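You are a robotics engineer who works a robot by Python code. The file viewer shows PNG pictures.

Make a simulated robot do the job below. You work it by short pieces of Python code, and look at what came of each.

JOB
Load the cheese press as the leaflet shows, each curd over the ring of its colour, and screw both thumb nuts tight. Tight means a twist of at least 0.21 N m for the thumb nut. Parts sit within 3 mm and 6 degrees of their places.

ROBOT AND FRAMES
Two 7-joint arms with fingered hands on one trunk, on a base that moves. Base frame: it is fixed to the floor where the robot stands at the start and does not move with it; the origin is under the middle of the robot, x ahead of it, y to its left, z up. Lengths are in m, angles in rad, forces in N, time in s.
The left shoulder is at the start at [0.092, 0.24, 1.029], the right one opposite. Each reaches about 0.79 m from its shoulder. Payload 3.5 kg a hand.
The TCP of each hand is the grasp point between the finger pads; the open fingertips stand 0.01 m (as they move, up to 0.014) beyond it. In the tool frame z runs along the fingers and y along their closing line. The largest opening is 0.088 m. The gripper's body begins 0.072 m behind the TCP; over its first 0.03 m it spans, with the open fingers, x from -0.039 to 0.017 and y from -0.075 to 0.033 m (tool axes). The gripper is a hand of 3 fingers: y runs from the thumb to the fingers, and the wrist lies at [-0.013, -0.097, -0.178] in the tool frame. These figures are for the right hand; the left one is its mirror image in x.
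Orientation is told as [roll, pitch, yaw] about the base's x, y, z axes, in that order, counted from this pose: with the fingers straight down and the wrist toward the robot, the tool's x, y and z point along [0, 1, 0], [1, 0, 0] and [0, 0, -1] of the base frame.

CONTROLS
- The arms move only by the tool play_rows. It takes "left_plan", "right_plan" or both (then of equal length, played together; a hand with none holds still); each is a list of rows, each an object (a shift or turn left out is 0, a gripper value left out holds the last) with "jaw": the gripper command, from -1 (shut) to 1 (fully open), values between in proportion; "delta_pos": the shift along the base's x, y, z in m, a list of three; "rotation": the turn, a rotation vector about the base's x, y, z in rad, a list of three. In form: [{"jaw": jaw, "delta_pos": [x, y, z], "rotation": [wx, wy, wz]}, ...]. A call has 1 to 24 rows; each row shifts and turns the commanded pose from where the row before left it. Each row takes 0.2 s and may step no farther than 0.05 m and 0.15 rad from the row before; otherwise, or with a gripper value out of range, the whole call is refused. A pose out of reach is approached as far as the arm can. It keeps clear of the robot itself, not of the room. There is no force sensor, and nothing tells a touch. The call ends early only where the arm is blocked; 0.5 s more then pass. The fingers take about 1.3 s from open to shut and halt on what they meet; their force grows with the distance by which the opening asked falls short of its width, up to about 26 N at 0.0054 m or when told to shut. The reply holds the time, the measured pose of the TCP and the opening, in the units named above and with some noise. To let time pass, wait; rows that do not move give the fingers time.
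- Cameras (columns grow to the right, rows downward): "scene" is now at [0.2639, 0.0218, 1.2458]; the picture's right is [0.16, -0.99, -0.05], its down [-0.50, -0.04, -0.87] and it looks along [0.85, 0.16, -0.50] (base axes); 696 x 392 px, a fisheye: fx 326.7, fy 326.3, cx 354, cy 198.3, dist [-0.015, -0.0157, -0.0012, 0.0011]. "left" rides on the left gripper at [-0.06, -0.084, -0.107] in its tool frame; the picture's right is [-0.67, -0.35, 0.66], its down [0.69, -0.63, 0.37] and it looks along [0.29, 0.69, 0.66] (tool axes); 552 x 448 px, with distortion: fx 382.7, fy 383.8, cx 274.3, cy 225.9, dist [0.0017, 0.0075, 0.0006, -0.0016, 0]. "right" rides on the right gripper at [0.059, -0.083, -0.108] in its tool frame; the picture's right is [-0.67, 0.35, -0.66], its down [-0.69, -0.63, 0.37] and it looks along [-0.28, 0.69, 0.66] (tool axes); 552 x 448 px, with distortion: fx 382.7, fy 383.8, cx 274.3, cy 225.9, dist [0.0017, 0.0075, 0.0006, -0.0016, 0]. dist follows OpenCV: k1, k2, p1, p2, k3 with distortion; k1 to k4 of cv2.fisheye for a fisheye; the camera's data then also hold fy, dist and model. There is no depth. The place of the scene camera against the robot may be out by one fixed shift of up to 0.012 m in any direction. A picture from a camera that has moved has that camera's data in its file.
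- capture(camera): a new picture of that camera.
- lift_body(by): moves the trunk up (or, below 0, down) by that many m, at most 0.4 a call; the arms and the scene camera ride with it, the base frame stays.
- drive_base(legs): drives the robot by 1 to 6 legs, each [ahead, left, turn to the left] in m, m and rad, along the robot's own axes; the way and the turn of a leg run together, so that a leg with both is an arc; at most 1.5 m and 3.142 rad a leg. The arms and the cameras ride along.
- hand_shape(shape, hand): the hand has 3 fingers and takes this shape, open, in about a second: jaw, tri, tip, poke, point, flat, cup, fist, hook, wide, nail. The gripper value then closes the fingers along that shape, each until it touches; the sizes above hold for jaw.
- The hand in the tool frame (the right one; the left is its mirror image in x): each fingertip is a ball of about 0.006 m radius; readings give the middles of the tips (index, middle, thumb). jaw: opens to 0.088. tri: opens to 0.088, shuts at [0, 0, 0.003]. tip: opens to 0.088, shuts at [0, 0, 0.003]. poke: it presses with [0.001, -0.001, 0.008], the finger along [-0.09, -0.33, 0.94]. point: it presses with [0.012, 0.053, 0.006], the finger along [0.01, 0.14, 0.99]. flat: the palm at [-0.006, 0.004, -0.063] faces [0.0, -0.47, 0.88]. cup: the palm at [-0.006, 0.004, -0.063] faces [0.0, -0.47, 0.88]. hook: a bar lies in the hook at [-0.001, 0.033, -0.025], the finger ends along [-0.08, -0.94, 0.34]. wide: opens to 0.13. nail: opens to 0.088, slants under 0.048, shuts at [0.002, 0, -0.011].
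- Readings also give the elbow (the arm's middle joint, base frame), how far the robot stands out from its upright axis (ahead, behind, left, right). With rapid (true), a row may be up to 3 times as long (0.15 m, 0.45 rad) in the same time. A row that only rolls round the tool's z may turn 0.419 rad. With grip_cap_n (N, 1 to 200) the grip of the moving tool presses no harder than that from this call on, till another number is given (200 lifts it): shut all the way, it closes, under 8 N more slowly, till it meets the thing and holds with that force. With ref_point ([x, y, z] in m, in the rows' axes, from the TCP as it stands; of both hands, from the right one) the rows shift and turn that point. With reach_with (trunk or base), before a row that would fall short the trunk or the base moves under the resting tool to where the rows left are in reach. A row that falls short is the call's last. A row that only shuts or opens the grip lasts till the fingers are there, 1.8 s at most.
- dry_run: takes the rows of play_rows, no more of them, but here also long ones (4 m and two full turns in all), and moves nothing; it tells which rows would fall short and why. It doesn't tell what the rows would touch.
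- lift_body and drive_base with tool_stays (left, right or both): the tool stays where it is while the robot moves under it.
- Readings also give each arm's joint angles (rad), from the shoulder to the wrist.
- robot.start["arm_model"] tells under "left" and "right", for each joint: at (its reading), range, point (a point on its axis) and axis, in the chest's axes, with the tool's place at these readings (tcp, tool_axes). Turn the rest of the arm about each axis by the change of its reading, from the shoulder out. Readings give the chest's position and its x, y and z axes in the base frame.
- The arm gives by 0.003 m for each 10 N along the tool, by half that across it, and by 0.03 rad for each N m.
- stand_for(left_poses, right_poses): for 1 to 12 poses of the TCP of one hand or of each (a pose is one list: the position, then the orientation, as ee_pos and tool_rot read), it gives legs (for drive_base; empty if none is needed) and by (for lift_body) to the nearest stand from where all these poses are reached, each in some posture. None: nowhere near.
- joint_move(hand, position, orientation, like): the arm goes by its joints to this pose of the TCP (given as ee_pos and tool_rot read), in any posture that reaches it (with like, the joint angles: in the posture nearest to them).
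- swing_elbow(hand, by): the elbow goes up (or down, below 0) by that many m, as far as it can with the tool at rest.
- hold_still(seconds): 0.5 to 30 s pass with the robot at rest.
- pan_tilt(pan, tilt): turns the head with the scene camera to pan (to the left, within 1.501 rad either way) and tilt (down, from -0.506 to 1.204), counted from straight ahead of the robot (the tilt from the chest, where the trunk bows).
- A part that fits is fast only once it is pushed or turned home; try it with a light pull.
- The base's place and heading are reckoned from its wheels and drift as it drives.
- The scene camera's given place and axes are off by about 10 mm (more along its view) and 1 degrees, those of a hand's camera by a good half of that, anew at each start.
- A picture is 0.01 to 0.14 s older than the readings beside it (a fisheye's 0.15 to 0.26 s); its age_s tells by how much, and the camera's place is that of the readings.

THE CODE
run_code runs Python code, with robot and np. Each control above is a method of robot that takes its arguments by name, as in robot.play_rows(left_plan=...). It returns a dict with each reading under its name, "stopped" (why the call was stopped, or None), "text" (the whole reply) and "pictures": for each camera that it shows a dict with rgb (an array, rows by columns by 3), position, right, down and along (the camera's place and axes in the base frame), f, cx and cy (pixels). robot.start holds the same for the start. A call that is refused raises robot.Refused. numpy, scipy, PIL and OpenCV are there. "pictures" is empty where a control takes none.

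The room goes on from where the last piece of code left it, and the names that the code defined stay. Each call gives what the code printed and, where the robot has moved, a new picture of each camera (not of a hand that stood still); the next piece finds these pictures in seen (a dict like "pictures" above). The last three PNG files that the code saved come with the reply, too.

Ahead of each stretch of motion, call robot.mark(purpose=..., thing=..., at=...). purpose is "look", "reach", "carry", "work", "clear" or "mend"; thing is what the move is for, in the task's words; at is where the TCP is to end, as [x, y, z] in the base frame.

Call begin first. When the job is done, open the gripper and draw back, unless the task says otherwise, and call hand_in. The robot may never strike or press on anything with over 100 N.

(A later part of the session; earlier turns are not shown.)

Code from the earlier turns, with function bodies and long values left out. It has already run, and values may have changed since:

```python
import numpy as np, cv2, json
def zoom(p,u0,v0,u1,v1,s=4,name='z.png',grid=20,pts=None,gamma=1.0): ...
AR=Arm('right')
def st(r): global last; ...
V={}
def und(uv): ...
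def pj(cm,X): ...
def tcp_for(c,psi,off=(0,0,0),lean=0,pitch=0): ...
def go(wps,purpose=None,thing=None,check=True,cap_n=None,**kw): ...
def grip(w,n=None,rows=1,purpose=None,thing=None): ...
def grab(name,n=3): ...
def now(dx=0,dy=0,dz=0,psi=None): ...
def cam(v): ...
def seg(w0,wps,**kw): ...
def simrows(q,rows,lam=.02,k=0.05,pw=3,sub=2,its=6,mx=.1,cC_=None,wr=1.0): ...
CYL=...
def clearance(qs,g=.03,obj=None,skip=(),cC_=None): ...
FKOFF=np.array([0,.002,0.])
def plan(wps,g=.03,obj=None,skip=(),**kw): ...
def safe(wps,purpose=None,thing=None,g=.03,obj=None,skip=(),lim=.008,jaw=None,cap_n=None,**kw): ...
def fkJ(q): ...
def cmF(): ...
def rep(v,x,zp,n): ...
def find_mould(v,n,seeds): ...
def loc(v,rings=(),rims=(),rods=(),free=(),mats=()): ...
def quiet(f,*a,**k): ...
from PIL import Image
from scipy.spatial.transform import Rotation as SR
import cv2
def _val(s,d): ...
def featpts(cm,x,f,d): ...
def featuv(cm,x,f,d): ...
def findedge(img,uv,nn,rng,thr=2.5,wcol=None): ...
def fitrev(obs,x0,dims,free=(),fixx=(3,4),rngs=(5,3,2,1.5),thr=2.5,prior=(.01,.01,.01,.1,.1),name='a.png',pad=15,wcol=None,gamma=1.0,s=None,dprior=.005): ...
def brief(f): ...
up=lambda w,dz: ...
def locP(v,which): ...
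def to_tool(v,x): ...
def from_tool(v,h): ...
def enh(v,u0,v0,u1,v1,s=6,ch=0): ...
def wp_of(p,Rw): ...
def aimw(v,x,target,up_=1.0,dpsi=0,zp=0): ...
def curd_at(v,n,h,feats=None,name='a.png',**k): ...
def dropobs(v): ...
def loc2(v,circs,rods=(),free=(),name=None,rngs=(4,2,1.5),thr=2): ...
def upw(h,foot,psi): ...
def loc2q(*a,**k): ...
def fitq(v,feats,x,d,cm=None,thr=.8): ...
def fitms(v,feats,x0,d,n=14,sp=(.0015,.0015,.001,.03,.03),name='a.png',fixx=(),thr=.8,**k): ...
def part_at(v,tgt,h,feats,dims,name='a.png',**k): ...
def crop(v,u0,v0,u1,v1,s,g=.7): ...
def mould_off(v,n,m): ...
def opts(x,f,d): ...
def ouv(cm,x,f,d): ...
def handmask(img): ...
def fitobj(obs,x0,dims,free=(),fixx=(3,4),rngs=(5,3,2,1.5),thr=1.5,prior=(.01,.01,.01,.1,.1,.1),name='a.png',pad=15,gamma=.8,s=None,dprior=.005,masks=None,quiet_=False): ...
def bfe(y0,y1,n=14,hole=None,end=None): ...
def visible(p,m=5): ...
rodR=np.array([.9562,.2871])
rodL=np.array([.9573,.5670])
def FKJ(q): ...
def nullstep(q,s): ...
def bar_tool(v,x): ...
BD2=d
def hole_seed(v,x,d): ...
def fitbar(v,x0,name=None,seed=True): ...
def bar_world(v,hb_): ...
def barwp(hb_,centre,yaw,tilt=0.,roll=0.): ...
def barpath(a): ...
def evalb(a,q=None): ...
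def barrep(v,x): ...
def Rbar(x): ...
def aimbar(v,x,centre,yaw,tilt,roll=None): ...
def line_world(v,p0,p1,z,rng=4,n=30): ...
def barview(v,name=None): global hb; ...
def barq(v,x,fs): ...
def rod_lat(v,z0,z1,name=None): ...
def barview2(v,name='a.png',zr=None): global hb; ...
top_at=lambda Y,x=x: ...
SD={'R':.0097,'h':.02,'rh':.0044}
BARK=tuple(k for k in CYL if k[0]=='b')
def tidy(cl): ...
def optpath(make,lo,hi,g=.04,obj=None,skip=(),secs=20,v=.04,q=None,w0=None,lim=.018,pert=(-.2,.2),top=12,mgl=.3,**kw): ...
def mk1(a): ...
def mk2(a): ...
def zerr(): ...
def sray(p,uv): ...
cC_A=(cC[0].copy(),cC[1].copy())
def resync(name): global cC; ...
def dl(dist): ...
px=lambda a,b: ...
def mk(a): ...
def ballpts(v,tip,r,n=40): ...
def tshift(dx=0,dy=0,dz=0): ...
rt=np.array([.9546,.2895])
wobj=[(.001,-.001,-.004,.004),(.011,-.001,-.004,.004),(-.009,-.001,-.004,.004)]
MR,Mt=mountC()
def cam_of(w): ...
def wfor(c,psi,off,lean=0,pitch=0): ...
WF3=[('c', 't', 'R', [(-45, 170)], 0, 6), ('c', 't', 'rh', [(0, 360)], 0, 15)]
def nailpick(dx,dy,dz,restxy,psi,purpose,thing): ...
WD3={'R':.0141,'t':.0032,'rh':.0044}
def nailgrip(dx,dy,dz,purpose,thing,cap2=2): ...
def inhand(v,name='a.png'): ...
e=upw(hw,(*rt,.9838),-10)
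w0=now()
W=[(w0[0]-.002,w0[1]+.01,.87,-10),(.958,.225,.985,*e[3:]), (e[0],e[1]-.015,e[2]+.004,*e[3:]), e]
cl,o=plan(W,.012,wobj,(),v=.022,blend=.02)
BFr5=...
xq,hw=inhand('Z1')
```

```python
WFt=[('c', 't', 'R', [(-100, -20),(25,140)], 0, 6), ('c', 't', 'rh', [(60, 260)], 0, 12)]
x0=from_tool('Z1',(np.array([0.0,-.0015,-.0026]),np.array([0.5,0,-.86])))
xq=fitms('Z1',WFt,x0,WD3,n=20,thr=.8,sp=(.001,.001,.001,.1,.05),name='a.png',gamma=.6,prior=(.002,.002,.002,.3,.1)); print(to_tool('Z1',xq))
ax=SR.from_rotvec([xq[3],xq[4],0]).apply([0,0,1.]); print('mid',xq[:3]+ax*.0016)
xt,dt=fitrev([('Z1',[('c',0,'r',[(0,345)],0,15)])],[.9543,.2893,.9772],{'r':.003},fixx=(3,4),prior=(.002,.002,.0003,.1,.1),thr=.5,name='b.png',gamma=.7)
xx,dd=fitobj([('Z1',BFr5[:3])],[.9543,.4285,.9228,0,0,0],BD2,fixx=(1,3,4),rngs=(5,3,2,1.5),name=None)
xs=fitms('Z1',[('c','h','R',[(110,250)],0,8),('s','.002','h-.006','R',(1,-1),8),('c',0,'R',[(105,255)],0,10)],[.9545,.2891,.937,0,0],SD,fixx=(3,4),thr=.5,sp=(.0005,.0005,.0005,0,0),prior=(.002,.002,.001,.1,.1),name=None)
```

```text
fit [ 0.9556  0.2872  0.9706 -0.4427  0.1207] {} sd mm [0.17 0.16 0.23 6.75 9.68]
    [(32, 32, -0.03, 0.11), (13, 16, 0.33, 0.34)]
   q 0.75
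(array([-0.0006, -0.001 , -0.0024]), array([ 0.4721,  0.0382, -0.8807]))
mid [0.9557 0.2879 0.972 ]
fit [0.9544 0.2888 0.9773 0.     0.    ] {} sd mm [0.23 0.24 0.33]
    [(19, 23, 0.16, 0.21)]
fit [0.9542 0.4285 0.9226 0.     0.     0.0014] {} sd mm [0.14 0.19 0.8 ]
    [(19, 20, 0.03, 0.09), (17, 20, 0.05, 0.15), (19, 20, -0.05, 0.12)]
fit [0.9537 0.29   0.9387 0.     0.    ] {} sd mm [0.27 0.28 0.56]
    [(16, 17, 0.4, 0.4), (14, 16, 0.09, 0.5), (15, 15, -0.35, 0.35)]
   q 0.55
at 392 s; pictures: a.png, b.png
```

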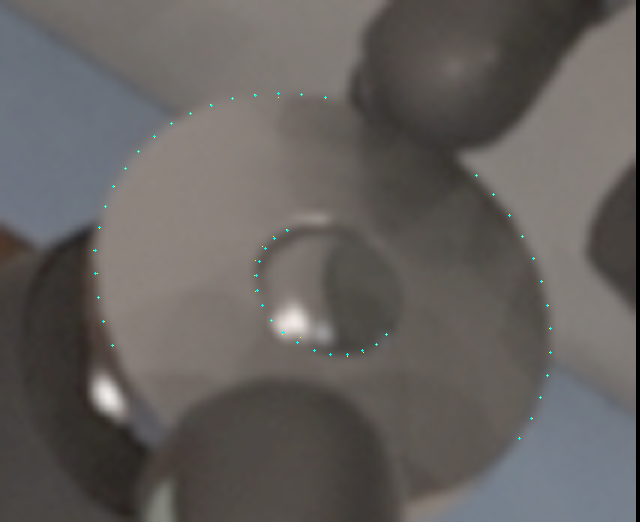

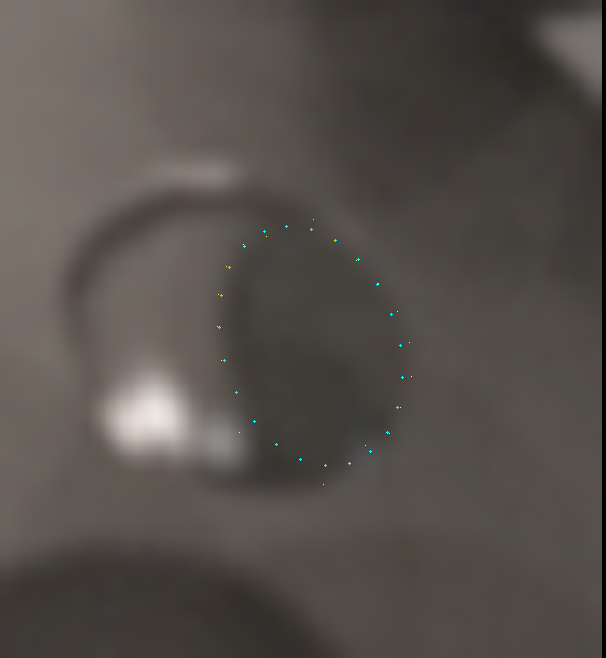

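```python
go([now(-.0006,.0004,-.004)],'carry','washer',v=.002,ease=False)
grip(.038,200,purpose='clear',thing='washer')
grab('Z2',3)
zoom(V['Z2'],180,240,340,380,6,'z.png',gamma=.6)
```

```text
t 393.1 stop None TCP [0.9574 0.2892 0.964 ] rp [0.036 0.   ] psi -10.0 gap 0.0193 q [0.555, 1.309, -0.937, 1.229, 1.176, -1.33, 2.164] E [0.756 0.045 1.267] clr 0.099
   cmd [0.9561 0.2894 0.9651] err mm/mrad [ 1.2 -0.2 -1.1  0.2 -7.1 -0.5]
t 394.2 stop None TCP [0.9571 0.2893 0.9641] rp [0.036 0.001] psi -10.1 gap 0.0379 q [0.553, 1.311, -0.937, 1.232, 1.176, -1.33, 2.168] E [0.756 0.045 1.267] clr 0.099
   cmd [0.9561 0.2894 0.9651] err mm/mrad [ 1.  -0.1 -1.   0.4 -6.1 -1.5]
[[0.001, 0.0252, -0.0113], [-0.0079, -0.0031, -0.0397], [0.0009, -0.026, -0.011]]
at 394 s; pictures: scene, right, z.png
```

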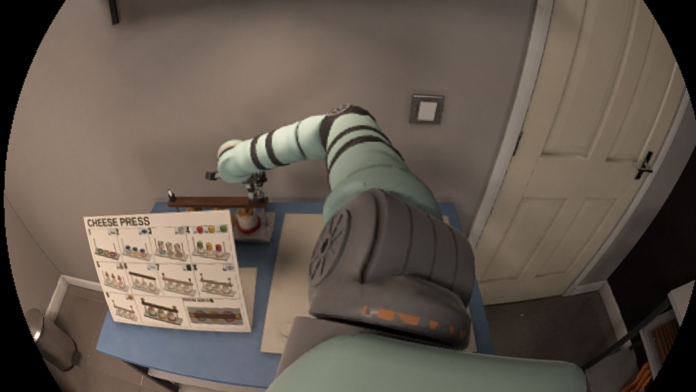

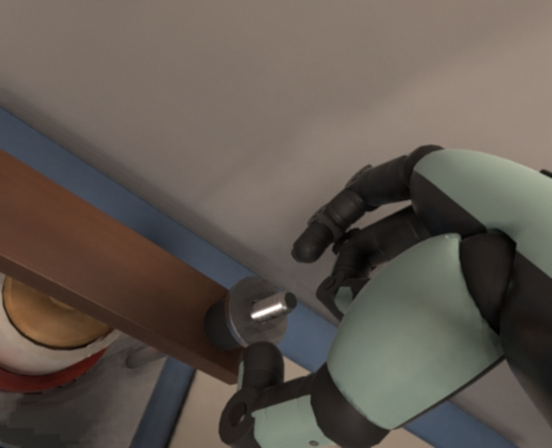

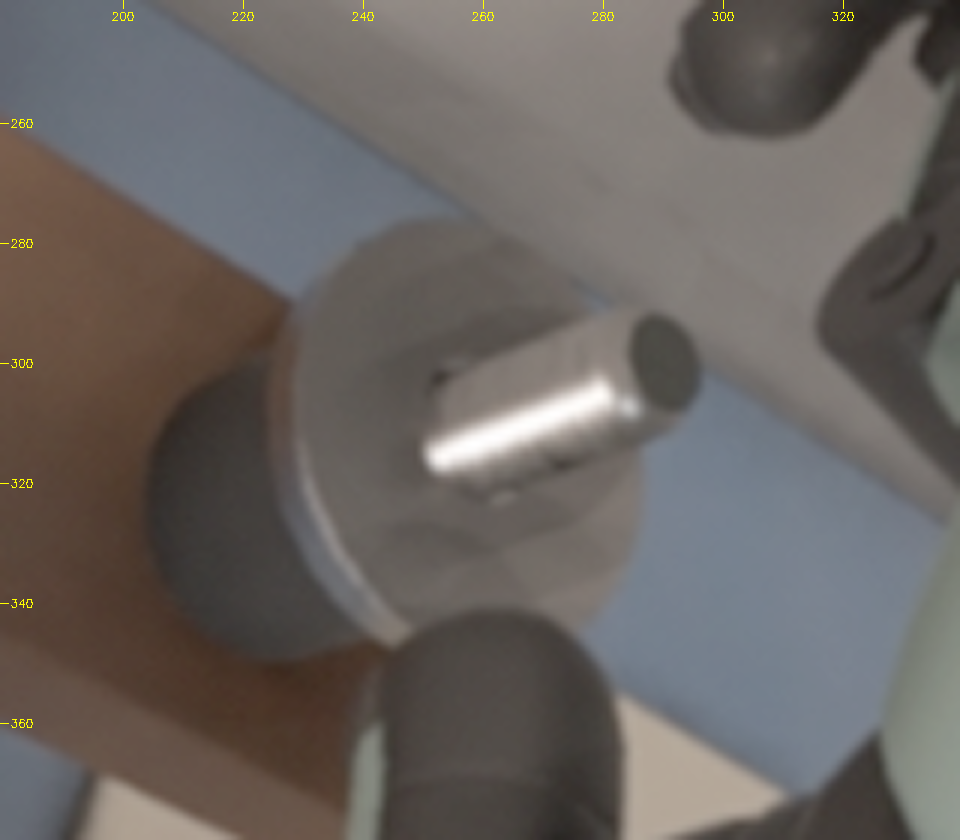

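```python
print(AR.rg)
def sweep(cc,xy,z=.975,q0=None,lim=(-100,130),show=True,lean=0,pitch=0):
    # settle at psi=0 then sweep both ways
    q0=np.array([0.52,1.3,-0.82,1.25,1.18,-1.3,2.0]) if q0 is None else q0
    p,Rm,_,_=fkJ(q0); pw=cc[0]+cc[1]@p+FKOFF; Rw=cc[1]@Rm
    w_s=wp_of(pw,Rw); w_0=(*xy,z,0,lean,pitch)
    o=simrows(q0,seg(w_s,[w_0],v=.02)+[{}]*30,lam=.01,its=6,k=.08,cC_=cc); q=o[-1,:7]; out={}
    for end in lim:
        n=int(abs(end)/10); qq=q; 
        for i in range(1,n+1):
            a0=np.sign(end)*10*(i-1); a1=np.sign(end)*10*i
            oo=simrows(qq,seg((*xy,z,a0,lean,pitch),[(*xy,z,a1,lean,pitch)],ease=False),lam=.01,its=6,k=.08,cC_=cc); dq=np.abs(oo[-1,:7]-qq).max(); qq=oo[-1,:7]
            cl=clearance(oo[-1:,:7],.02,None,('rodL','rodR','slL','slR')+tuple(BARK),cC_=cc)
            out[a1]=(qq,dq,np.minimum(qq-AR.rg[:,0],AR.rg[:,1]-qq).min(),oo[-1,10],oo[-1,11],min([b[0] for b in cl.values()]+[.05]))
    if show:
        for a in sorted(out):
            r=out[a]; print('%5d'%a,np.round(r[0],2),'dq %.2f mg %.2f clr %.3f err %.3f cl %.3f'%r[1:])
    return out
print('left from A'); o=sweep(cC_A,rodL[:2]); print('right from A'); o=sweep(cC_A,rodR[:2])
```

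```text
[[-1.1519  2.9671]
 [-0.4014  2.5656]
 [-2.5656  2.5656]
 [ 0.0349  2.5133]
 [-2.8623  2.8623]
 [-2.8623  2.8623]
 [-3.002   3.002 ]]
left from A
 -100 [ 0.98  0.85 -0.62  0.2   1.56 -2.29  2.95] dq 0.10 mg 0.05 clr 0.138 err 0.015 cl 0.038
  -90 [ 0.97  0.85 -0.68  0.23  1.49 -2.19  2.95] dq 0.12 mg 0.05 clr 0.132 err 0.015 cl 0.038
  -80 [ 0.96  0.84 -0.73  0.24  1.42 -2.07  2.91] dq 0.19 mg 0.09 clr 0.126 err 0.014 cl 0.039
  -70 [ 0.96  0.83 -0.77  0.24  1.35 -1.95  2.72] dq 0.19 mg 0.21 clr 0.120 err 0.014 cl 0.050
  -60 [ 0.96  0.82 -0.81  0.23  1.28 -1.81  2.53] dq 0.43 mg 0.19 clr 0.115 err 0.000 cl 0.050
  -50 [ 0.79  0.98 -0.78  0.66  1.33 -1.89  2.59] dq 0.19 mg 0.41 clr 0.113 err 0.000 cl 0.050
  -40 [ 0.71  1.05 -0.78  0.85  1.31 -1.82  2.51] dq 0.14 mg 0.50 clr 0.113 err 0.000 cl 0.050
  -30 [ 0.65  1.12 -0.79  0.98  1.26 -1.72  2.39] dq 0.14 mg 0.62 clr 0.114 err 0.000 cl 0.050
  -20 [ 0.6   1.18 -0.79  1.09  1.22 -1.6   2.25] dq 0.15 mg 0.75 clr 0.114 err 0.000 cl 0.050
  -10 [ 0.55  1.24 -0.8   1.17  1.17 -1.46  2.1 ] dq 0.16 mg 0.91 clr 0.115 err 0.000 cl 0.050
   10 [ 0.46  1.33 -0.8   1.27  1.1  -1.14  1.75] dq 0.18 mg 1.23 clr 0.120 err 0.000 cl 0.050
   20 [ 0.42  1.37 -0.79  1.28  1.09 -0.98  1.54] dq 0.21 mg 1.20 clr 0.124 err 0.000 cl 0.050
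   30 [ 0.4   1.4  -0.8   1.27  1.13 -0.81  1.29] dq 0.25 mg 1.17 clr 0.128 err 0.000 cl 0.050
   40 [ 0.38  1.42 -0.81  1.24  1.25 -0.66  0.98] dq 0.31 mg 1.15 clr 0.135 err 0.000 cl 0.050
   50 [ 0.38  1.42 -0.82  1.19  1.48 -0.56  0.57] dq 0.41 mg 1.15 clr 0.140 err 0.000 cl 0.050
   60 [ 0.34  1.39 -0.73  1.12  1.78 -0.57  0.09] dq 0.48 mg 1.08 clr 0.142 err 0.000 cl 0.050
   70 [ 0.31  1.33 -0.6   1.02  2.01 -0.7  -0.3 ] dq 0.39 mg 0.85 clr 0.138 err 0.000 cl 0.050
   80 [ 0.33  1.26 -0.49  0.89  2.15 -0.88 -0.58] dq 0.28 mg 0.71 clr 0.132 err 0.000 cl 0.050
   90 [ 0.41  1.19 -0.43  0.72  2.24 -1.09 -0.81] dq 0.22 mg 0.62 clr 0.127 err 0.000 cl 0.035
  100 [ 0.56  1.11 -0.4   0.46  2.29 -1.33 -1.02] dq 0.27 mg 0.42 clr 0.127 err 0.000 cl 0.018
  110 [ 0.74  1.03 -0.4   0.14  2.31 -1.56 -1.23] dq 0.31 mg 0.11 clr 0.134 err 0.011 cl 0.013
  120 [ 0.76  1.03 -0.4   0.14  2.34 -1.69 -1.29] dq 0.13 mg 0.11 clr 0.136 err 0.016 cl 0.013
  130 [ 0.77  1.03 -0.41  0.14  2.36 -1.82 -1.34] dq 0.13 mg 0.11 clr 0.138 err 0.015 cl 0.015
right from A
 -100 [ 0.41  1.57 -1.19  1.04  2.2  -1.74  2.95] dq 0.15 mg 0.05 clr 0.169 err 0.002 cl -0.010
  -90 [ 0.3   1.6  -1.05  1.16  2.05 -1.68  2.95] dq 0.14 mg 0.05 clr 0.164 err 0.003 cl 0.004
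  -80 [ 0.18  1.63 -0.94  1.26  1.92 -1.61  2.95] dq 0.12 mg 0.05 clr 0.157 err 0.001 cl 0.018
  -70 [ 0.13  1.68 -0.93  1.36  1.79 -1.49  2.87] dq 0.13 mg 0.13 clr 0.149 err 0.000 cl 0.035
  -60 [ 0.08  1.72 -0.93  1.45  1.67 -1.36  2.77] dq 0.14 mg 0.23 clr 0.140 err 0.000 cl 0.050
  -50 [ 0.03  1.77 -0.93  1.52  1.54 -1.22  2.68] dq 0.15 mg 0.32 clr 0.130 err 0.000 cl 0.050
  -40 [-0.02  1.81 -0.94  1.58  1.4  -1.08  2.6 ] dq 0.16 mg 0.40 clr 0.121 err 0.000 cl 0.050
  -30 [-0.07  1.84 -0.96  1.63  1.24 -0.93  2.53] dq 0.18 mg 0.47 clr 0.113 err 0.000 cl 0.050
  -20 [-0.11  1.88 -0.98  1.66  1.06 -0.78  2.48] dq 0.21 mg 0.52 clr 0.108 err 0.000 cl 0.050
  -10 [-0.15  1.9  -0.99  1.67  0.85 -0.63  2.47] dq 0.27 mg 0.53 clr 0.105 err 0.000 cl 0.050
   10 [-0.24  1.93 -1.02  1.65  0.21 -0.37  2.69] dq 0.37 mg 0.31 clr 0.113 err 0.000 cl 0.050
   20 [-0.29  1.92 -1.01  1.61 -0.33 -0.29  2.95] dq 0.54 mg 0.05 clr 0.124 err 0.003 cl 0.042
   30 [-0.36  1.92 -0.96  1.56 -0.93 -0.27  2.95] dq 0.60 mg 0.05 clr 0.136 err 0.014 cl 0.039
   40 [-0.4   1.91 -0.94  1.51 -1.43 -0.34  2.95] dq 0.50 mg 0.05 clr 0.149 err 0.012 cl 0.050
   50 [-0.39  1.89 -0.99  1.46 -1.74 -0.46  2.95] dq 0.31 mg 0.05 clr 0.163 err 0.007 cl 0.050
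   60 [-0.34  1.87 -1.06  1.39 -1.94 -0.6   2.95] dq 0.20 mg 0.05 clr 0.178 err 0.004 cl 0.050
   70 [-0.28  1.84 -1.13  1.29 -2.08 -0.76  2.95] dq 0.16 mg 0.05 clr 0.192 err 0.002 cl 0.042
   80 [-0.22  1.8  -1.19  1.18 -2.19 -0.93  2.95] dq 0.17 mg 0.05 clr 0.203 err 0.001 cl 0.037
   90 [-0.16  1.74 -1.24  1.05 -2.28 -1.11  2.95] dq 0.18 mg 0.05 clr 0.211 err 0.001 cl 0.034
  100 [-0.09  1.68 -1.29  0.89 -2.34 -1.3   2.95] dq 0.20 mg 0.05 clr 0.212 err 0.001 cl 0.017
  110 [-0.01  1.59 -1.34  0.68 -2.37 -1.53  2.95] dq 0.23 mg 0.05 clr 0.205 err 0.001 cl -0.009
  120 [ 0.1   1.4  -1.41  0.28 -2.31 -1.9   2.95] dq 0.40 mg 0.05 clr 0.169 err 0.004 cl -0.037
  130 [ 0.14  1.39 -1.47  0.24 -2.31 -2.02  2.89] dq 0.11 mg 0.11 clr 0.154 err 0.014 cl -0.042
at 394 s; pictures: none, as the robot has not moved
```

```python
print('right from A, other family'); o=sweep(cC_A,rodR[:2],q0=np.array([-.2,1.9,-1.0,1.66,.55-np.pi,.5,2.55-np.pi]),lim=(-40,110))
for dy in (-.03,-.06):
    cc=(cC_A[0]+[0,dy,0],cC_A[1]); 
    for nm,r_ in(('L',rodL),('R',rodR)):
        o=sweep(cc,r_[:2],show=False,lim=(-70,100)); print(dy,nm,[int(a) for a in sorted(o) if o[a][2]>.25 and o[a][4]<.001 and o[a][5]>.02 and o[a][0][3]>.6 and o[a][1]<.55])
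```

```text
right from A, other family
  -40 [-0.    1.81 -0.97  1.58 -2.32  1.07 -1.12] dq 0.15 mg 0.54 clr 0.121 err 0.000 cl 0.050
  -30 [-0.05  1.84 -0.98  1.63 -2.39  0.93 -1.1 ] dq 0.15 mg 0.47 clr 0.113 err 0.000 cl 0.050
  -20 [-0.09  1.88 -1.    1.66 -2.49  0.78 -1.06] dq 0.15 mg 0.38 clr 0.108 err 0.000 cl 0.050
  -10 [-0.13  1.9  -1.02  1.67 -2.62  0.63 -0.99] dq 0.20 mg 0.25 clr 0.105 err 0.000 cl 0.050
   10 [-0.28  1.92 -0.97  1.65 -2.81  0.37 -0.65] dq 0.21 mg 0.05 clr 0.112 err 0.010 cl 0.050
   20 [-0.38  1.93 -0.91  1.62 -2.81  0.27 -0.39] dq 0.26 mg 0.05 clr 0.120 err 0.005 cl 0.050
   30 [-0.56  1.92 -0.76  1.58 -2.81  0.17 -0.05] dq 0.34 mg 0.05 clr 0.129 err 0.005 cl 0.050
   40 [-1.07  1.84 -0.2   1.5  -2.81  0.07 -0.22] dq 0.56 mg 0.05 clr 0.142 err 0.000 cl 0.050
   50 [-1.05  1.78 -0.18  1.44 -2.81 -0.05 -0.37] dq 0.15 mg 0.05 clr 0.155 err 0.000 cl 0.039
   60 [-0.98  1.75 -0.23  1.37 -2.81 -0.19 -0.48] dq 0.14 mg 0.05 clr 0.170 err 0.000 cl 0.034
   70 [-0.88  1.73 -0.32  1.3  -2.81 -0.35 -0.57] dq 0.16 mg 0.05 clr 0.182 err 0.000 cl 0.030
   80 [-0.74  1.71 -0.44  1.21 -2.81 -0.51 -0.64] dq 0.16 mg 0.05 clr 0.192 err 0.000 cl 0.028
   90 [-0.59  1.68 -0.57  1.11 -2.81 -0.68 -0.71] dq 0.17 mg 0.05 clr 0.199 err 0.001 cl 0.026
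  100 [-0.43  1.66 -0.71  1.   -2.81 -0.86 -0.77] dq 0.17 mg 0.05 clr 0.203 err 0.001 cl 0.023
  110 [-0.27  1.62 -0.85  0.88 -2.81 -1.04 -0.82] dq 0.18 mg 0.05 clr 0.202 err 0.001 cl 0.021
-0.03 L [-40, -30, -20, -10, 10, 20, 30, 40, 50, 60, 70, 80]
-0.03 R [-50, -40, -30, -20, -10, 10, 20, 50, 60, 70, 80, 90, 100]
-0.06 L [-20, -10, 10, 20, 30, 40, 50, 60, 70, 80]
-0.06 R [-50, -40, -30, -20, -10, 10, 20, 30, 40, 50, 60, 70, 80, 90]
at 394 s; pictures: none, as the robot has not moved
```

```python
for dz in (0,-.03):
  for dy in (-.05,-.07,-.09):
    cc=(cC_A[0]+[0,dy,dz],cC_A[1]); s=''
    for nm,r_ in(('L',rodL),('R',rodR)):
        o=sweep(cc,r_[:2],show=False,lim=(-70,100)); good=[int(a) for a in sorted(o) if o[a][2]>.25 and o[a][4]<.001 and o[a][5]>.02 and o[a][0][3]>.6 and o[a][1]<.6 and o[a][3]>.06]
        s+=' %s %s minq6 %.2f clr %.3f maxdq %.2f|'%(nm,(good[0],good[-1],len(good)) if good else None,min(abs(o[a][0][5]) for a in o),min(o[a][3] for a in o),max(o[a][1] for a in good) if good else 0)
    print(dz,dy,s)
```

```text
0 -0.05  L (-30, 80, 11) minq6 0.68 clr 0.106 maxdq 0.42| R (-50, 90, 13) minq6 0.04 clr 0.105 maxdq 0.52|
0 -0.07  L (-20, 70, 9) minq6 0.72 clr 0.104 maxdq 0.41| R (-50, 90, 14) minq6 0.06 clr 0.105 maxdq 0.43|
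0 -0.09  L (-10, 70, 8) minq6 0.75 clr 0.102 maxdq 0.40| R (-50, 90, 14) minq6 0.08 clr 0.105 maxdq 0.26|
-0.03 -0.05  L (-30, 80, 11) minq6 0.75 clr 0.101 maxdq 0.39| R (-50, 20, 7) minq6 0.14 clr 0.105 maxdq 0.36|
-0.03 -0.07  L (-20, 80, 10) minq6 0.79 clr 0.099 maxdq 0.38| R (-50, 30, 8) minq6 0.11 clr 0.105 maxdq 0.48|
-0.03 -0.09  L (-20, 70, 9) minq6 0.82 clr 0.097 maxdq 0.37| R (-50, 90, 12) minq6 0.06 clr 0.105 maxdq 0.37|
at 394 s; pictures: none, as the robot has not moved
```

```python
def ortho(vs,x0,x1,y0,y1,z=.8293,res=.0006):
    xs=np.arange(x1,x0,-res); ys=np.arange(y1,y0,-res); Yg,Xg=np.meshgrid(ys,xs); Pp=np.c_[Xg.ravel(),Yg.ravel(),0*Xg.ravel()+z]
    out=np.zeros((len(Pp),3),np.uint8); best=np.full(len(Pp),9.)
    mask=np.zeros((448,552),np.uint8); cv2.fillPoly(mask,[np.array([(170,448),(190,380),(215,300),(240,225),(320,170),(420,140),(552,165),(552,448)],np.int32)],1)
    for v in vs:
        c=cam(v); cc=(Pp-c[1])@c[0]; ok=(cc[:,2]>0.02)&(abs(cc[:,0]/cc[:,2])<.75)&(abs(cc[:,1]/cc[:,2])<.6)
        if not ok.any(): continue
        uv=np.zeros((len(Pp),2)); uv[ok]=pj(c,Pp[ok]); ok&=(uv[:,0]>1)&(uv[:,0]<550)&(uv[:,1]>1)&(uv[:,1]<446)
        ui=np.round(uv).astype(int); ok[ok]&=mask[ui[ok,1],ui[ok,0]]==0
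        d=np.linalg.norm(cc,axis=1)**2/(c[1][2]-z); ok&=d<best; best[ok]=d[ok]; out[ok]=V[v]['rgb'][ui[ok,1],ui[ok,0]]
    im=(255*(out.reshape(*Xg.shape,3)/255.)**.7).astype(np.uint8).copy()
    for yy in np.arange(np.ceil(y0*20)/20,y1,.05): cv2.putText(im,'%.2f'%yy,(int((y1-yy)/res)-14,12),0,.4,(255,255,0),1)
    for xx_ in np.arange(np.ceil(x0*20)/20,x1,.05): cv2.putText(im,'%.2f'%xx_,(0,int((x1-xx_)/res)+4),0,.4,(255,255,0),1)
    return im
print(list(V.keys()))
late=[k for k in V if k[0] in 'TUXY' or k[0] in 'QS']
Image.fromarray(ortho(late,.55,1.03,-.28,.28)).save('z.png')
scA={'position':np.array([0.2224,0.4057,1.5284]),'right':np.array([0.2699,-0.9628,0.0085]),'down':np.array([-0.6575,-0.1908,-0.7289]),'along':np.array([0.7034,0.1912,-0.6846]),'f':326.7,'cx':354.,'cy':198.3,'fy':326.3,'dist':np.array([-0.015,-0.0157,-0.0012,0.0011])}
for uv in [(502,287),(530,285),(521,219),(476,305),(476,325)]:
    o,d=sray(scA,uv); print(uv,np.round(o+d*((.835-o[2])/d[2]),3))
```

```text
['R3', 'A1', 'R0', 'R1', 'R2', 'A2', 'A3', 'A4', 'A5', 'A6', 'B1', 'B2', 'B3', 'B4', 'B5', 'B6', 'C1', 'C2', 'C3', 'C4', 'C5', 'C6', 'C7', 'D1', 'D2', 'D3', 'D4', 'D5', 'D6', 'D7', 'E1', 'E2', 'E3', 'F1', 'F2', 'F3', 'F4', 'F5', 'G1', 'G2', 'G3', 'H1', 'H2', 'H3', 'H4', 'I1', 'I2', 'I3', 'J1', 'J2', 'J3', 'J4', 'K1', 'K2', 'K3', 'K4', 'K5', 'K6', 'K7', 'K8', 'K9', 'K10', 'K11', 'K12', 'L1', 'L2', 'L3', 'L4', 'L5', 'L6', 'M1', 'M2', 'M3', 'M4', 'M5', 'M6', 'M7', 'M8', 'N1', 'N2', 'N3', 'N4', 'N5', 'N6', 'O1', 'O2', 'O3', 'O4', 'O5', 'P1', 'P2', 'P3', 'P4', 'P5', 'P6', 'P7', 'Q1', 'Q2', 'Q3', 'Q4', 'Q5', 'Q6', 'Q7', 'Q8', 'Q9', 'Q10', 'Q11', 'Q12', 'Q13', 'Q14', 'Q15', 'Q16', 'Q17', 'Q18', 'Q19', 'Q20', 'T1', 'T2', 'T3', 'T4', 'T5', 'T6', 'T7', 'T8', 'T9', 'T10', 'U0', 'U1', 'U2', 'U3', 'U4', 'U5',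 'U6', 'U7', 'U8', 'U9', 'X0', 'X1', 'X2', 'X3', 'X4', 'X5', 'X6', 'X7', 'X8', 'X9', 'Y0', 'Y1', 'Y2', 'Y30', 'Y31', 'Y32', 'Y4', 'Y5', 'Y6', 'Y70', 'Y71', 'Y8', 'Y90', 'Y91', 'Y92', 'Z0', 'Z1', 'Z2']
(502, 287) [ 0.724 -0.074  0.835]
(530, 285) [ 0.72  -0.163  0.835]
(521, 219) [ 0.966 -0.226  0.835]
(476, 305) [0.679 0.013 0.835]
(476, 325) [0.624 0.025 0.835]
at 394 s; pictures: z.png
```

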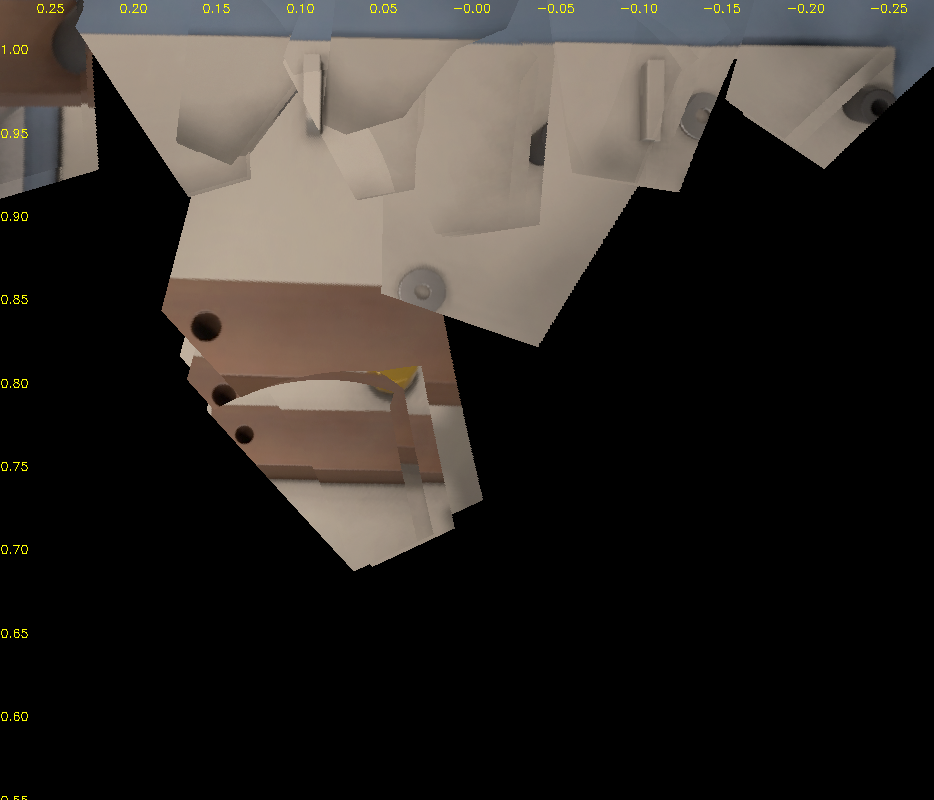

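```python
vs=visible(np.array([.724,-.08,.835])); print(sorted(vs,key=lambda r:r[2])[:10])
tiles=[]
for k,(u,v_),d in sorted(vs,key=lambda r:r[2])[:8]:
    u0=int(np.clip(u-50,0,452));v0=int(np.clip(v_-50,0,348)); t=crop(k,u0,v0,u0+100,v0+100,3).copy(); cv2.putText(t,k,(3,14),0,.5,(255,255,0),1); tiles.append(t)
Image.fromarray(np.vstack([np.hstack(tiles[:4]),np.hstack(tiles[4:8])])).save('z.png')
Image.fromarray(ortho([k for k in V if k[0] in 'LMNOP' and cam(k)[1][1]<.35],.55,1.03,-.28,.28)).save('a.png')
```

```text
[('L2', [241, 205], 0.18), ('L3', [219, 219], 0.2), ('L1', [206, 240], 0.21), ('P2', [294, 135], 0.24), ('P3', [270, 148], 0.25), ('P1', [251, 151], 0.26), ('R0', [168, 61], 0.5), ('R1', [103, 146], 0.65)]
at 394 s; pictures: z.png, a.png
```

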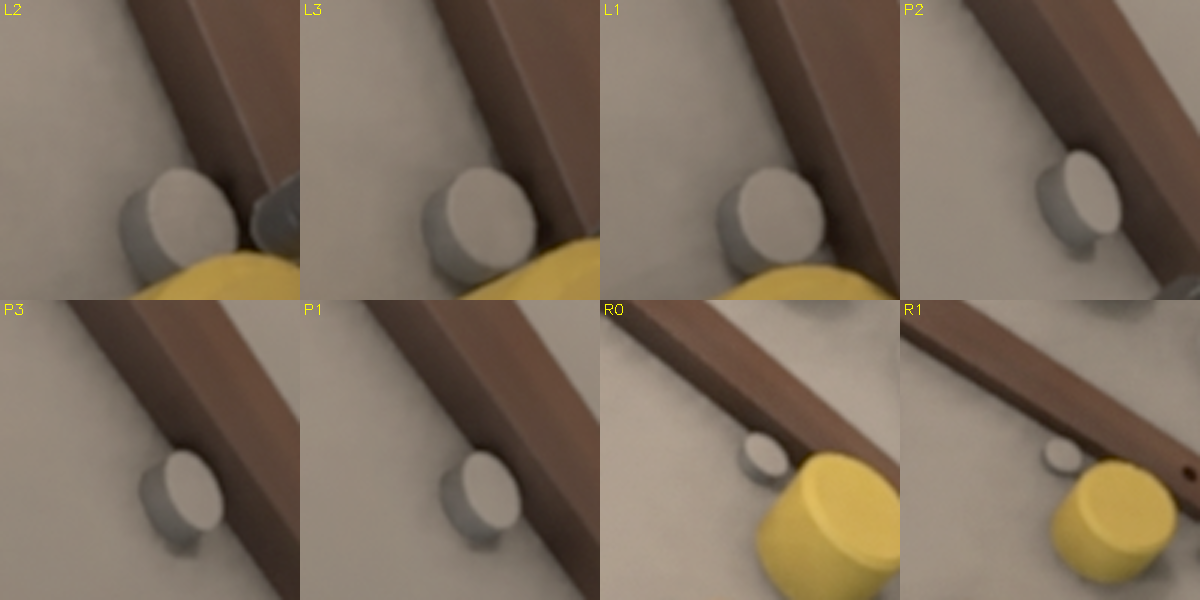

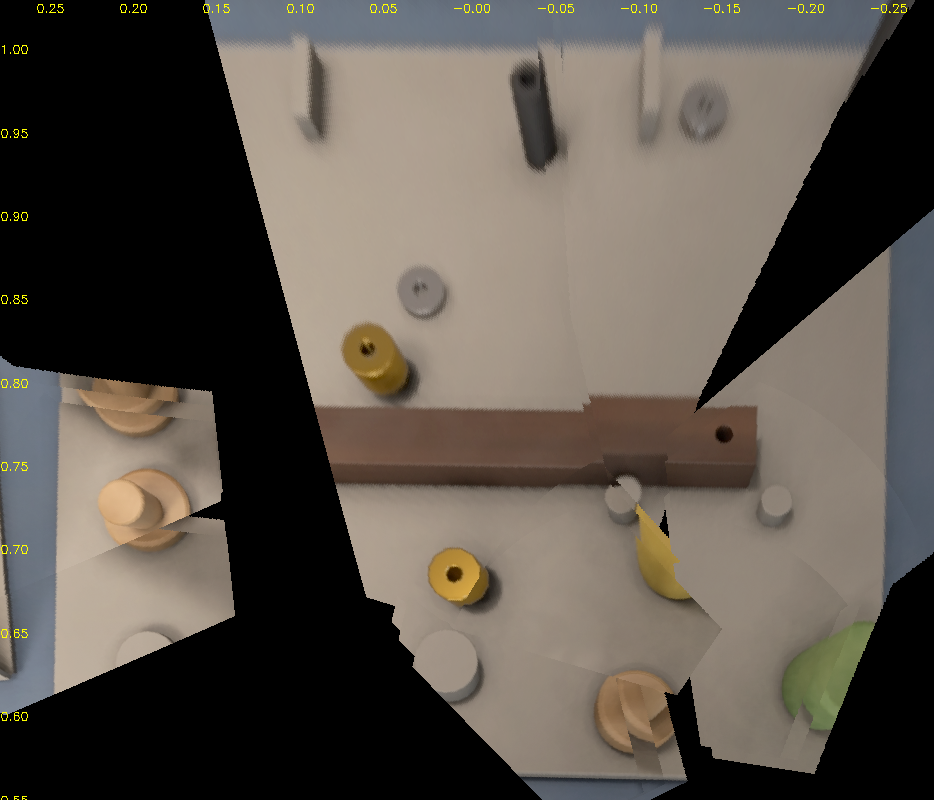

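```python
def tool_ray(uv,x):
    d=MR@np.ravel(und(np.array([uv],float))); s=(x-Mt[0])/d[0]; return Mt+s*d
print('knuckle face',tool_ray((240,411),.0095),'lowest edge',tool_ray((221,425),.0095),tool_ray((228,445),.0095))
W1b=np.array([.8556,.0272]); n1=np.array([.806,.048])
for ps in(-80,-70,-60,15,25):
    k=W1b-.047*np.array([np.cos(np.radians(ps)),np.sin(np.radians(ps))]); 
    print(ps,'knuckle-nut',round(np.linalg.norm(k-n1)-.015-.01,3))
    w0=now(); e=tcp_for((*W1b,.825),ps,(.0015,0,0))
    plan([up(w0,.03),(.9,.12,.95,(ps-10)/2),up(e,.03),e],.02,None,('n1',),v=.04)
```

```text
knuckle face [ 0.0095 -0.0463 -0.024 ] lowest edge [ 0.0095 -0.0495 -0.0186] [ 0.0095 -0.054  -0.0248]
-80 knuckle-nut 0.024
plan n 13 end q [ 0.17  1.34 -1.1   1.32  1.63 -1.45  2.95] E [ 0.75 -0.03  1.24] maxdq 0.16 mg 0.05 err 0.011 {'table': (-0.014, 12, 0), 'rodR': (0.014, 0, 2), 'b0': (0.039, 0, 1), 'b1': (0.04, 0, 0), 'b2': (0.042, 0, 2), 'slR': (0.024, 0, 2)}
-70 knuckle-nut 0.016
plan n 12 end q [-0.01  1.29 -0.84  1.39  1.43 -1.52  2.95] E [ 0.74 -0.06  1.23] maxdq 0.16 mg 0.05 err 0.009 {'table': (-0.014, 11, 0), 'rodR': (0.014, 0, 2), 'b0': (0.038, 0, 1), 'b1': (0.04, 0, 0), 'b2': (0.041, 0, 2), 'slR': (0.023, 0, 2)}
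-60 knuckle-nut 0.008
plan n 11 end q [-0.15  1.25 -0.66  1.45  1.25 -1.55  2.95] E [ 0.73 -0.08  1.22] maxdq 0.15 mg 0.05 err 0.006 {'table': (-0.014, 10, 0), 'rodR': (0.014, 0, 2), 'b0': (0.039, 0, 1), 'b1': (0.04, 0, 0), 'b2': (0.042, 0, 2), 'slR': (0.023, 0, 2)}
15 knuckle-nut 0.008
plan n 11 end q [-0.24  1.47 -1.03  1.61 -0.01 -0.75  2.79] E [ 0.74 -0.1   1.28] maxdq 0.20 mg 0.19 err 0.000 {'leaf': (0.041, 3, 16), 'table': (-0.013, 10, 1), 'rodR': (0.014, 0, 2), 'b0': (0.038, 0, 1), 'b1': (0.039, 0, 0), 'b2': (0.041, 0, 2), 'slR': (0.023, 0, 2)}
25 knuckle-nut 0.016
plan n 11 end q [-0.3   1.47 -0.98  1.57 -0.26 -0.63  2.79] E [ 0.74 -0.11  1.28] maxdq 0.24 mg 0.19 err 0.000 {'leaf': (0.041, 3, 16), 'table': (-0.013, 10, 1), 'rodR': (0.014, 0, 2), 'b0': (0.038, 0, 1), 'b1': (0.039, 0, 0), 'b2': (0.041, 0, 2), 'slR': (0.023, 0, 2)}
at 394 s; pictures: none, as the robot has not moved
```

```python
q=np.array(last['right_joint angles'])
def chain(q,w0,legs,cc=None,g=.02,skip=()):
    for L in legs:
        o=simrows(q,seg(w0,L,v=.04),lam=.01,its=8,k=.08,cC_=cc); dq=np.abs(np.diff(np.vstack([q,o[:,:7]]),axis=0)).max(); mg=np.minimum(o[:,:7]-AR.rg[:,0],AR.rg[:,1]-o[:,:7]).min()
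        print('  n',len(o),'q',np.round(o[-1,:7],2),'dq %.2f mg %.2f err %.3f clr %.3f'%(dq,mg,o[:,11].max(),o[:,10].min()),{k:v for k,v in tidy(clearance(o[:,:7],g,None,skip,cC_=cc)).items() if k!='table'}); q=o[-1,:7]; w0=L[-1]
    return q
w0=now()
for p2 in (25,0):
    print('B post',p2); e=(*W1b,.825,25); pp=(.725,-.088,.835,p2)
    chain(q,w0,[[up(w0,.03),(.92,.12,.95,10),up(e,.03),e],[up(e,.012),pp],[up(pp,.03),(.9,.15,.99,5),(.957,.33,1.0,10)]])
cC_C=(cC_A[0]+[0,-.04,0],cC_A[1]); qq=q; wC=(w0[0],w0[1]+.228,1.0,w0[3])
qq=simrows(q,seg(w0,[up(w0,.035)]),lam=.01,its=8,k=.08)[-1,:7]
for p1,p2 in ((-70,-75),(-65,-70)):
    print('C rest',p1,p2); e=(*W1b,.825,p1); pp=(.957,.092,.835,p2)
    chain(qq,wC,[[(.93,.25,1.01,-35),up(e,.04),e],[up(e,.012),pp],[up(pp,.03),(.955,.12,.93,-60),(.957,.25,1.01,-35),(.957,.53,1.01,5),(.957,.567,.99,10)]],cc=cC_C)
```

```text
B post 25
  n 11 q [-0.32  1.46 -0.94  1.58 -0.24 -0.63  2.75] dq 0.24 mg 0.23 err 0.000 clr 0.111 {'rodR': 0.014, 'n1': 0.018, 'slR': 0.023, 'bar': 0.038}
  n 6 q [-0.88  1.34 -0.69  1.85 -0.54 -0.95  2.95] dq 0.13 mg 0.05 err 0.000 clr 0.326 {'n1': 0.022}
  n 15 q [ 0.44  1.22 -0.54  1.23  1.05 -1.32  1.67] dq 0.20 mg 0.05 err 0.000 clr 0.121 {'leaf': 0.031, 'rodR': 0.012, 'slR': 0.032}
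B post 0
  n 11 q [-0.32  1.46 -0.94  1.58 -0.24 -0.63  2.75] dq 0.24 mg 0.23 err 0.000 clr 0.111 {'rodR': 0.014, 'n1': 0.018, 'slR': 0.023, 'bar': 0.038}
  n 6 q [-0.88  1.26 -0.58  1.94 -0.05 -1.15  2.95] dq 0.15 mg 0.05 err 0.000 clr 0.324 {'n1': 0.022}
  n 15 q [ 0.43  1.21 -0.51  1.23  1.04 -1.33  1.66] dq 0.18 mg 0.05 err 0.000 clr 0.121 {'leaf': 0.031, 'rodR': 0.012, 'slR': 0.032}
C rest -70 -75
  n 16 q [-0.66  1.34 -0.58  1.35  1.12 -0.95  2.95] dq 0.22 mg 0.05 err 0.006 clr 0.093 {'rodR': 0.02, 'n1': 0.013, 'slR': 0.041}
  n 5 q [-0.27  1.24 -0.57  0.87  1.42 -1.15  2.56] dq 0.16 mg 0.06 err 0.000 clr 0.147 {'wall': 0.031, 'n1': 0.023}
  n 16 q [ 0.44  1.17 -0.51  1.19  1.02 -1.28  1.61] dq 0.19 mg 0.35 err 0.000 clr 0.115 {'wall': 0.031, 'rodR': 0.027, 'rodL': 0.015, 'slL': 0.027, 'bar': 0.044}
C rest -65 -70
  n 16 q [-0.71  1.32 -0.53  1.37  1.01 -0.93  2.95] dq 0.29 mg 0.05 err 0.007 clr 0.094 {'rodR': 0.02, 'n1': 0.012, 'slR': 0.041}
  n 5 q [-0.32  1.24 -0.52  0.92  1.34 -1.11  2.56] dq 0.15 mg 0.06 err 0.000 clr 0.151 {'wall': 0.039, 'n1': 0.022, 'bar': 0.043}
  n 16 q [ 0.43  1.17 -0.49  1.18  1.01 -1.28  1.63] dq 0.19 mg 0.33 err 0.000 clr 0.114 {'wall': 0.039, 'rodR': 0.029, 'rodL': 0.016, 'slL': 0.028, 'bar': 0.044}
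at 394 s; pictures: none, as the robot has not moved
```

```python
for p1,pp in [(45,(.9865,.092,.835,45)),(25,(.9865,.092,.835,42)),(60,(.957,.092,.835,65)),(45,(.725,-.088,.835,55)),(70,(.725,-.088,.835,75)),(30,(.9865,.092,.835,-45))]:
    print('B',p1,pp); e=(*W1b,.825,p1)
    chain(q,w0,[[up(w0,.03),(.92,.12,.95,(p1-10)/2),up(e,.03),e],[up(e,.012),pp],[up(pp,.03),(.94,.17,.99,(pp[3]+20)/2),(.957,.33,1.0,20)]])
```

```text
B 45 (0.9865, 0.092, 0.835, 45)
  n 11 q [-0.5   1.39 -0.7   1.46 -0.91 -0.35  2.85] dq 0.34 mg 0.14 err 0.000 clr 0.111 {'rodR': 0.014, 'n1': 0.028, 'slR': 0.024, 'bar': 0.039}
  n 5 q [-0.16  1.08 -0.24  0.78 -1.27  0.42  2.34] dq 0.28 mg 0.12 err 0.000 clr 0.319 {'wall': 0.019, 'n1': 0.033}
  n 10 q [ 1.5   1.31 -2.47  1.25  1.3  -0.46  1.87] dq 0.83 mg 0.05 err 0.002 clr 0.131 {'leaf': 0.043, 'wall': 0.02, 'rodR': 0.015, 'slR': 0.032}
B 25 (0.9865, 0.092, 0.835, 42)
  n 11 q [-0.32  1.46 -0.95  1.58 -0.24 -0.63  2.76] dq 0.24 mg 0.22 err 0.000 clr 0.111 {'rodR': 0.014, 'n1': 0.018, 'slR': 0.023, 'bar': 0.038}
  n 5 q [-0.11  1.19 -0.56  0.82 -0.86  0.26  2.33] dq 0.28 mg 0.25 err 0.000 clr 0.315 {'wall': 0.019, 'n1': 0.024}
  n 10 q [ 1.35  1.39 -2.19  1.26  1.28 -0.58  1.79] dq 0.51 mg 0.22 err 0.000 clr 0.131 {'leaf': 0.043, 'wall': 0.019, 'rodR': 0.015, 'slR': 0.032}
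B 60 (0.957, 0.092, 0.835, 65)
  n 13 q [-0.68  0.97  0.03  1.35 -1.33  0.32  2.19] dq 0.44 mg 0.27 err 0.000 clr 0.111 {'rodR': 0.014, 'n1': 0.035, 'slR': 0.023, 'bar': 0.039}
  n 5 q [-0.2   1.01 -0.02  0.77 -1.29  0.72  1.76] dq 0.19 mg 0.47 err 0.000 clr 0.332 {'n1': 0.038}
  n 10 q [ 0.23  0.79  0.26  1.36 -2.81  1.41  2.95] dq 0.56 mg 0.05 err 0.076 clr 0.124 {'leaf': 0.024, 'rodR': 0.017, 'slR': 0.032}
B 45 (0.725, -0.088, 0.835, 55)
  n 11 q [-0.5   1.39 -0.7   1.46 -0.91 -0.35  2.85] dq 0.34 mg 0.14 err 0.000 clr 0.111 {'rodR': 0.014, 'n1': 0.028, 'slR': 0.024, 'bar': 0.039}
  n 6 q [-1.05  1.21 -0.41  1.69 -1.42 -0.52  2.95] dq 0.13 mg 0.05 err 0.001 clr 0.354 {'n1': 0.022}
  n 15 q [ 0.55  1.37 -0.87  1.25  1.15 -1.03  1.5 ] dq 0.48 mg 0.05 err 0.016 clr 0.132 {'leaf': 0.04, 'rodR': 0.014, 'slR': 0.032}
B 70 (0.725, -0.088, 0.835, 75)
  n 14 q [-0.65  0.97  0.04  1.27 -1.13  0.49  1.77] dq 0.37 mg 0.40 err 0.000 clr 0.112 {'rodR': 0.014, 'n1': 0.033, 'slR': 0.024, 'bar': 0.039}
  n 6 q [-1.08  0.69  0.23  1.58 -1.1   0.54  1.39] dq 0.11 mg 0.07 err 0.000 clr 0.378 {'n1': 0.012}
  n 15 q [ 1.17  1.43 -1.87  1.27  1.25 -0.7   1.73] dq 0.80 mg 0.05 err 0.028 clr 0.131 {'leaf': 0.041, 'rodR': 0.014, 'slR': 0.032}
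B 30 (0.9865, 0.092, 0.835, -45)
  n 11 q [-0.35  1.45 -0.91  1.55 -0.38 -0.57  2.77] dq 0.27 mg 0.21 err 0.000 clr 0.111 {'rodR': 0.014, 'n1': 0.02, 'slR': 0.023, 'bar': 0.038}
  n 13 q [ 0.29  1.15 -0.93  0.79  1.25 -1.19  2.4 ] dq 0.19 mg 0.24 err 0.000 clr 0.199 {'wall': 0.026, 'n1': 0.022, 'bar': 0.035}
  n 12 q [ 0.52  1.35 -0.82  1.26  1.14 -1.05  1.53] dq 0.20 mg 0.51 err 0.000 clr 0.128 {'wall': 0.026, 'rodR': 0.018, 'slR': 0.034, 'bar': 0.042}
at 394 s; pictures: none, as the robot has not moved
```

```python
CYL['slR']=(rodR[0],rodR[1],.9585,.0142)
xq=fitms('Z2',[('c', 't', 'R', [(-95, -40),(30,150)], 0, 6),('c',0,'R',[(120,200)],0,5)],[.9543,.2893,.9565,0,0],WD3,thr=.6,sp=(.0005,.0005,.0005,.02,.02),prior=(.001,.001,.002,.1,.1),name=None)
e=wfor((*W1b,.8335),12,(.0014,-.0005,0),0,0); w0=now()
W=[up(w0,.03),(.92,.14,.96,0),up(e,.035),e]
safe(W,'reach','washer',g=.02,v=.04,blend=.015)
grab('Z3'); print(last['right_fingertips'])
xq=fitms('Z3',WF3,[*W1b,.8293,0,0],WD3,fixx=(3,4),thr=.8,sp=(.002,.002,.001,0,0),prior=(.01,.01,.001,.1,.1)); print(to_tool('Z3',xq))
```

```text
fit [ 0.9568  0.2871  0.953  -0.0032 -0.0013] {} sd mm [ 0.29  0.29  0.44 11.55  8.75]
    [(24, 29, 0.06, 0.23), (15, 16, -0.06, 0.14)]
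   q 0.74
plan n 11 end q [-0.23  1.5  -1.03  1.65  0.07 -0.78  2.79] E [ 0.74 -0.1   1.28] maxdq 0.20 mg 0.19 err 0.000 {'table': (-0.004, 10, 1), 'rodR': (0.014, 0, 2), 'n1': (0.015, 10, 8), 'b0': (0.039, 0, 1), 'b1': (0.04, 0, 0), 'b2': (0.041, 0, 2), 'slR': (0.019, 0, 2)}
t 396.9 stop None TCP [0.8575 0.0259 0.8343] rp [ 0.003 -0.007] psi 12.0 gap 0.0383 q [-0.244, 1.492, -1.009, 1.644, 0.075, -0.778, 2.775] E [ 0.74  -0.096  1.287] clr 0.295
   cmd [0.8573 0.0267 0.8335] err mm/mrad [ 0.2 -0.8  0.8  4.4 -6.2 -0.4]
[[0.001, 0.0252, -0.0113], [-0.0079, -0.0031, -0.0397], [0.0009, -0.026, -0.011]]
fit [0.8554 0.0273 0.8279 0.     0.    ] {} sd mm [0.24 0.1  0.27]
    [(32, 35, 0.05, 0.15), (22, 24, 0.1, 0.29)]
   q 0.68
(array([ 0.0017, -0.0013,  0.0056]), array([ 0.002 ,  0.0045, -1.    ]))
at 397 s; pictures: scene, right, a.png
```

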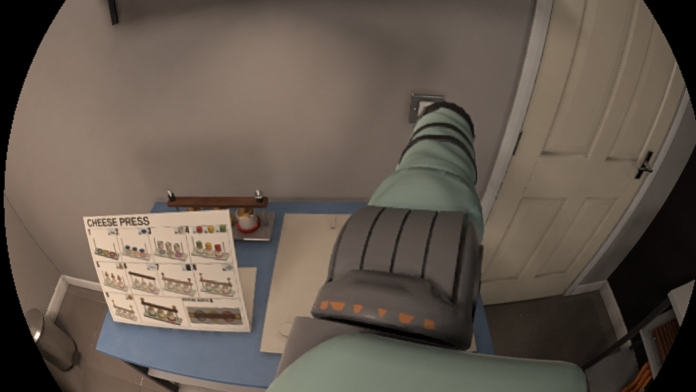

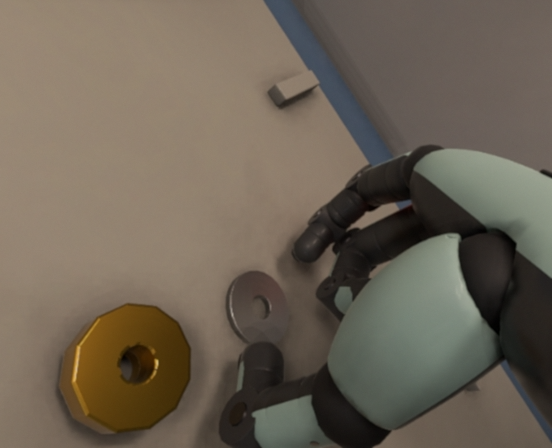

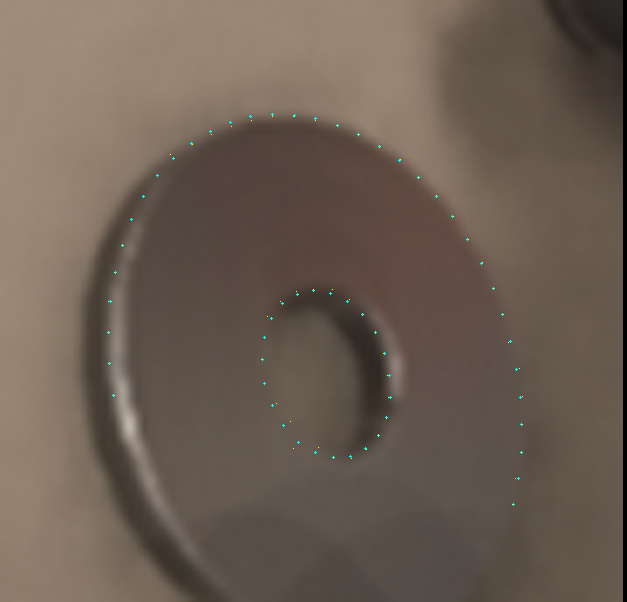

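```python
ok=nailgrip(.0004,-.0008,-.0106,'reach','washer')
if ok and last['right_finger_gap']>.017:
    w0=now(); e=wfor((.959,.0922,.8335),12,(.0011,-.0014,0),0,0)
    go([(w0[0]+.008,w0[1]+.005,.8395,12),(e[0],e[1],.8395,*e[3:]),e],'carry','washer',v=.025,blend=.005)
grab('Z4',2); print(last['right_fingertips']); zoom(V['Z4'],180,220,360,420,5,'z.png',gamma=.5)
```

```text
t 398.0 stop None TCP [0.8558 0.0241 0.8232] rp [ 0.004 -0.006] psi 11.9 gap 0.0389 q [-0.286, 1.431, -0.934, 1.599, 0.075, -0.77, 2.71] E [ 0.732 -0.105  1.272] clr 0.297
   cmd [0.8564 0.0269 0.8229] err mm/mrad [-0.6 -2.8  0.3  5.2 -5.  -1.4]
t 398.7 stop None TCP [0.8563 0.0242 0.8231] rp [ 0.004 -0.006] psi 11.9 gap 0.0293 q [-0.284, 1.433, -0.934, 1.597, 0.075, -0.768, 2.71] E [ 0.732 -0.105  1.272] clr 0.297
   cmd [0.8564 0.0269 0.8229] err mm/mrad [-0.1 -2.8  0.2  5.2 -5.  -1.4]
[[0.0013, 0.0185, -0.0102], [-0.0079, -0.0031, -0.0397], [0.0009, -0.0207, -0.0118]]
t 399.4 stop None TCP [0.857  0.0272 0.8237] rp [ 0.004 -0.006] psi 11.9 gap 0.0223 q [-0.286, 1.435, -0.934, 1.6, 0.075, -0.768, 2.71] E [ 0.736 -0.103  1.272] clr 0.294
   cmd [0.8564 0.0269 0.8229] err mm/mrad [ 0.6  0.3  0.8  5.2 -5.  -1.4]
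[[0.0019, 0.0161, -0.01], [-0.0069, -0.0032, -0.0414], [0.0016, -0.0189, -0.0119]]
t 400.3 stop None TCP [0.856  0.0255 0.8319] rp [ 0.003 -0.008] psi 11.9 gap 0.0201 q [-0.34, 1.457, -0.867, 1.641, 0.098, -0.775, 2.684] E [ 0.737 -0.108  1.276] clr 0.295
   cmd [0.8564 0.0269 0.8309] err mm/mrad [-0.4 -1.4  1.   4.6 -7.2 -2.4]
[[0.0019, 0.0161, -0.01], [-0.0066, -0.0027, -0.0453], [0.0017, -0.0178, -0.011]]
t 402.2 stop None TCP [0.9618 0.0917 0.8328] rp [ 0.003 -0.007] psi 11.9 gap 0.0 q [0.052, 1.381, -1.052, 1.19, 0.456, -0.457, 2.171] E [ 0.746 -0.046  1.251] clr 0.258
   cmd [0.9615 0.0922 0.8335] err mm/mrad [ 0.2 -0.5 -0.7  4.4 -6.2 -2.4]
[[0.0033, 0.003, -0.011], [-0.0064, -0.0031, -0.0401], [0.0018, -0.0083, -0.0115]]
at 402 s; pictures: scene, right, z.png
```

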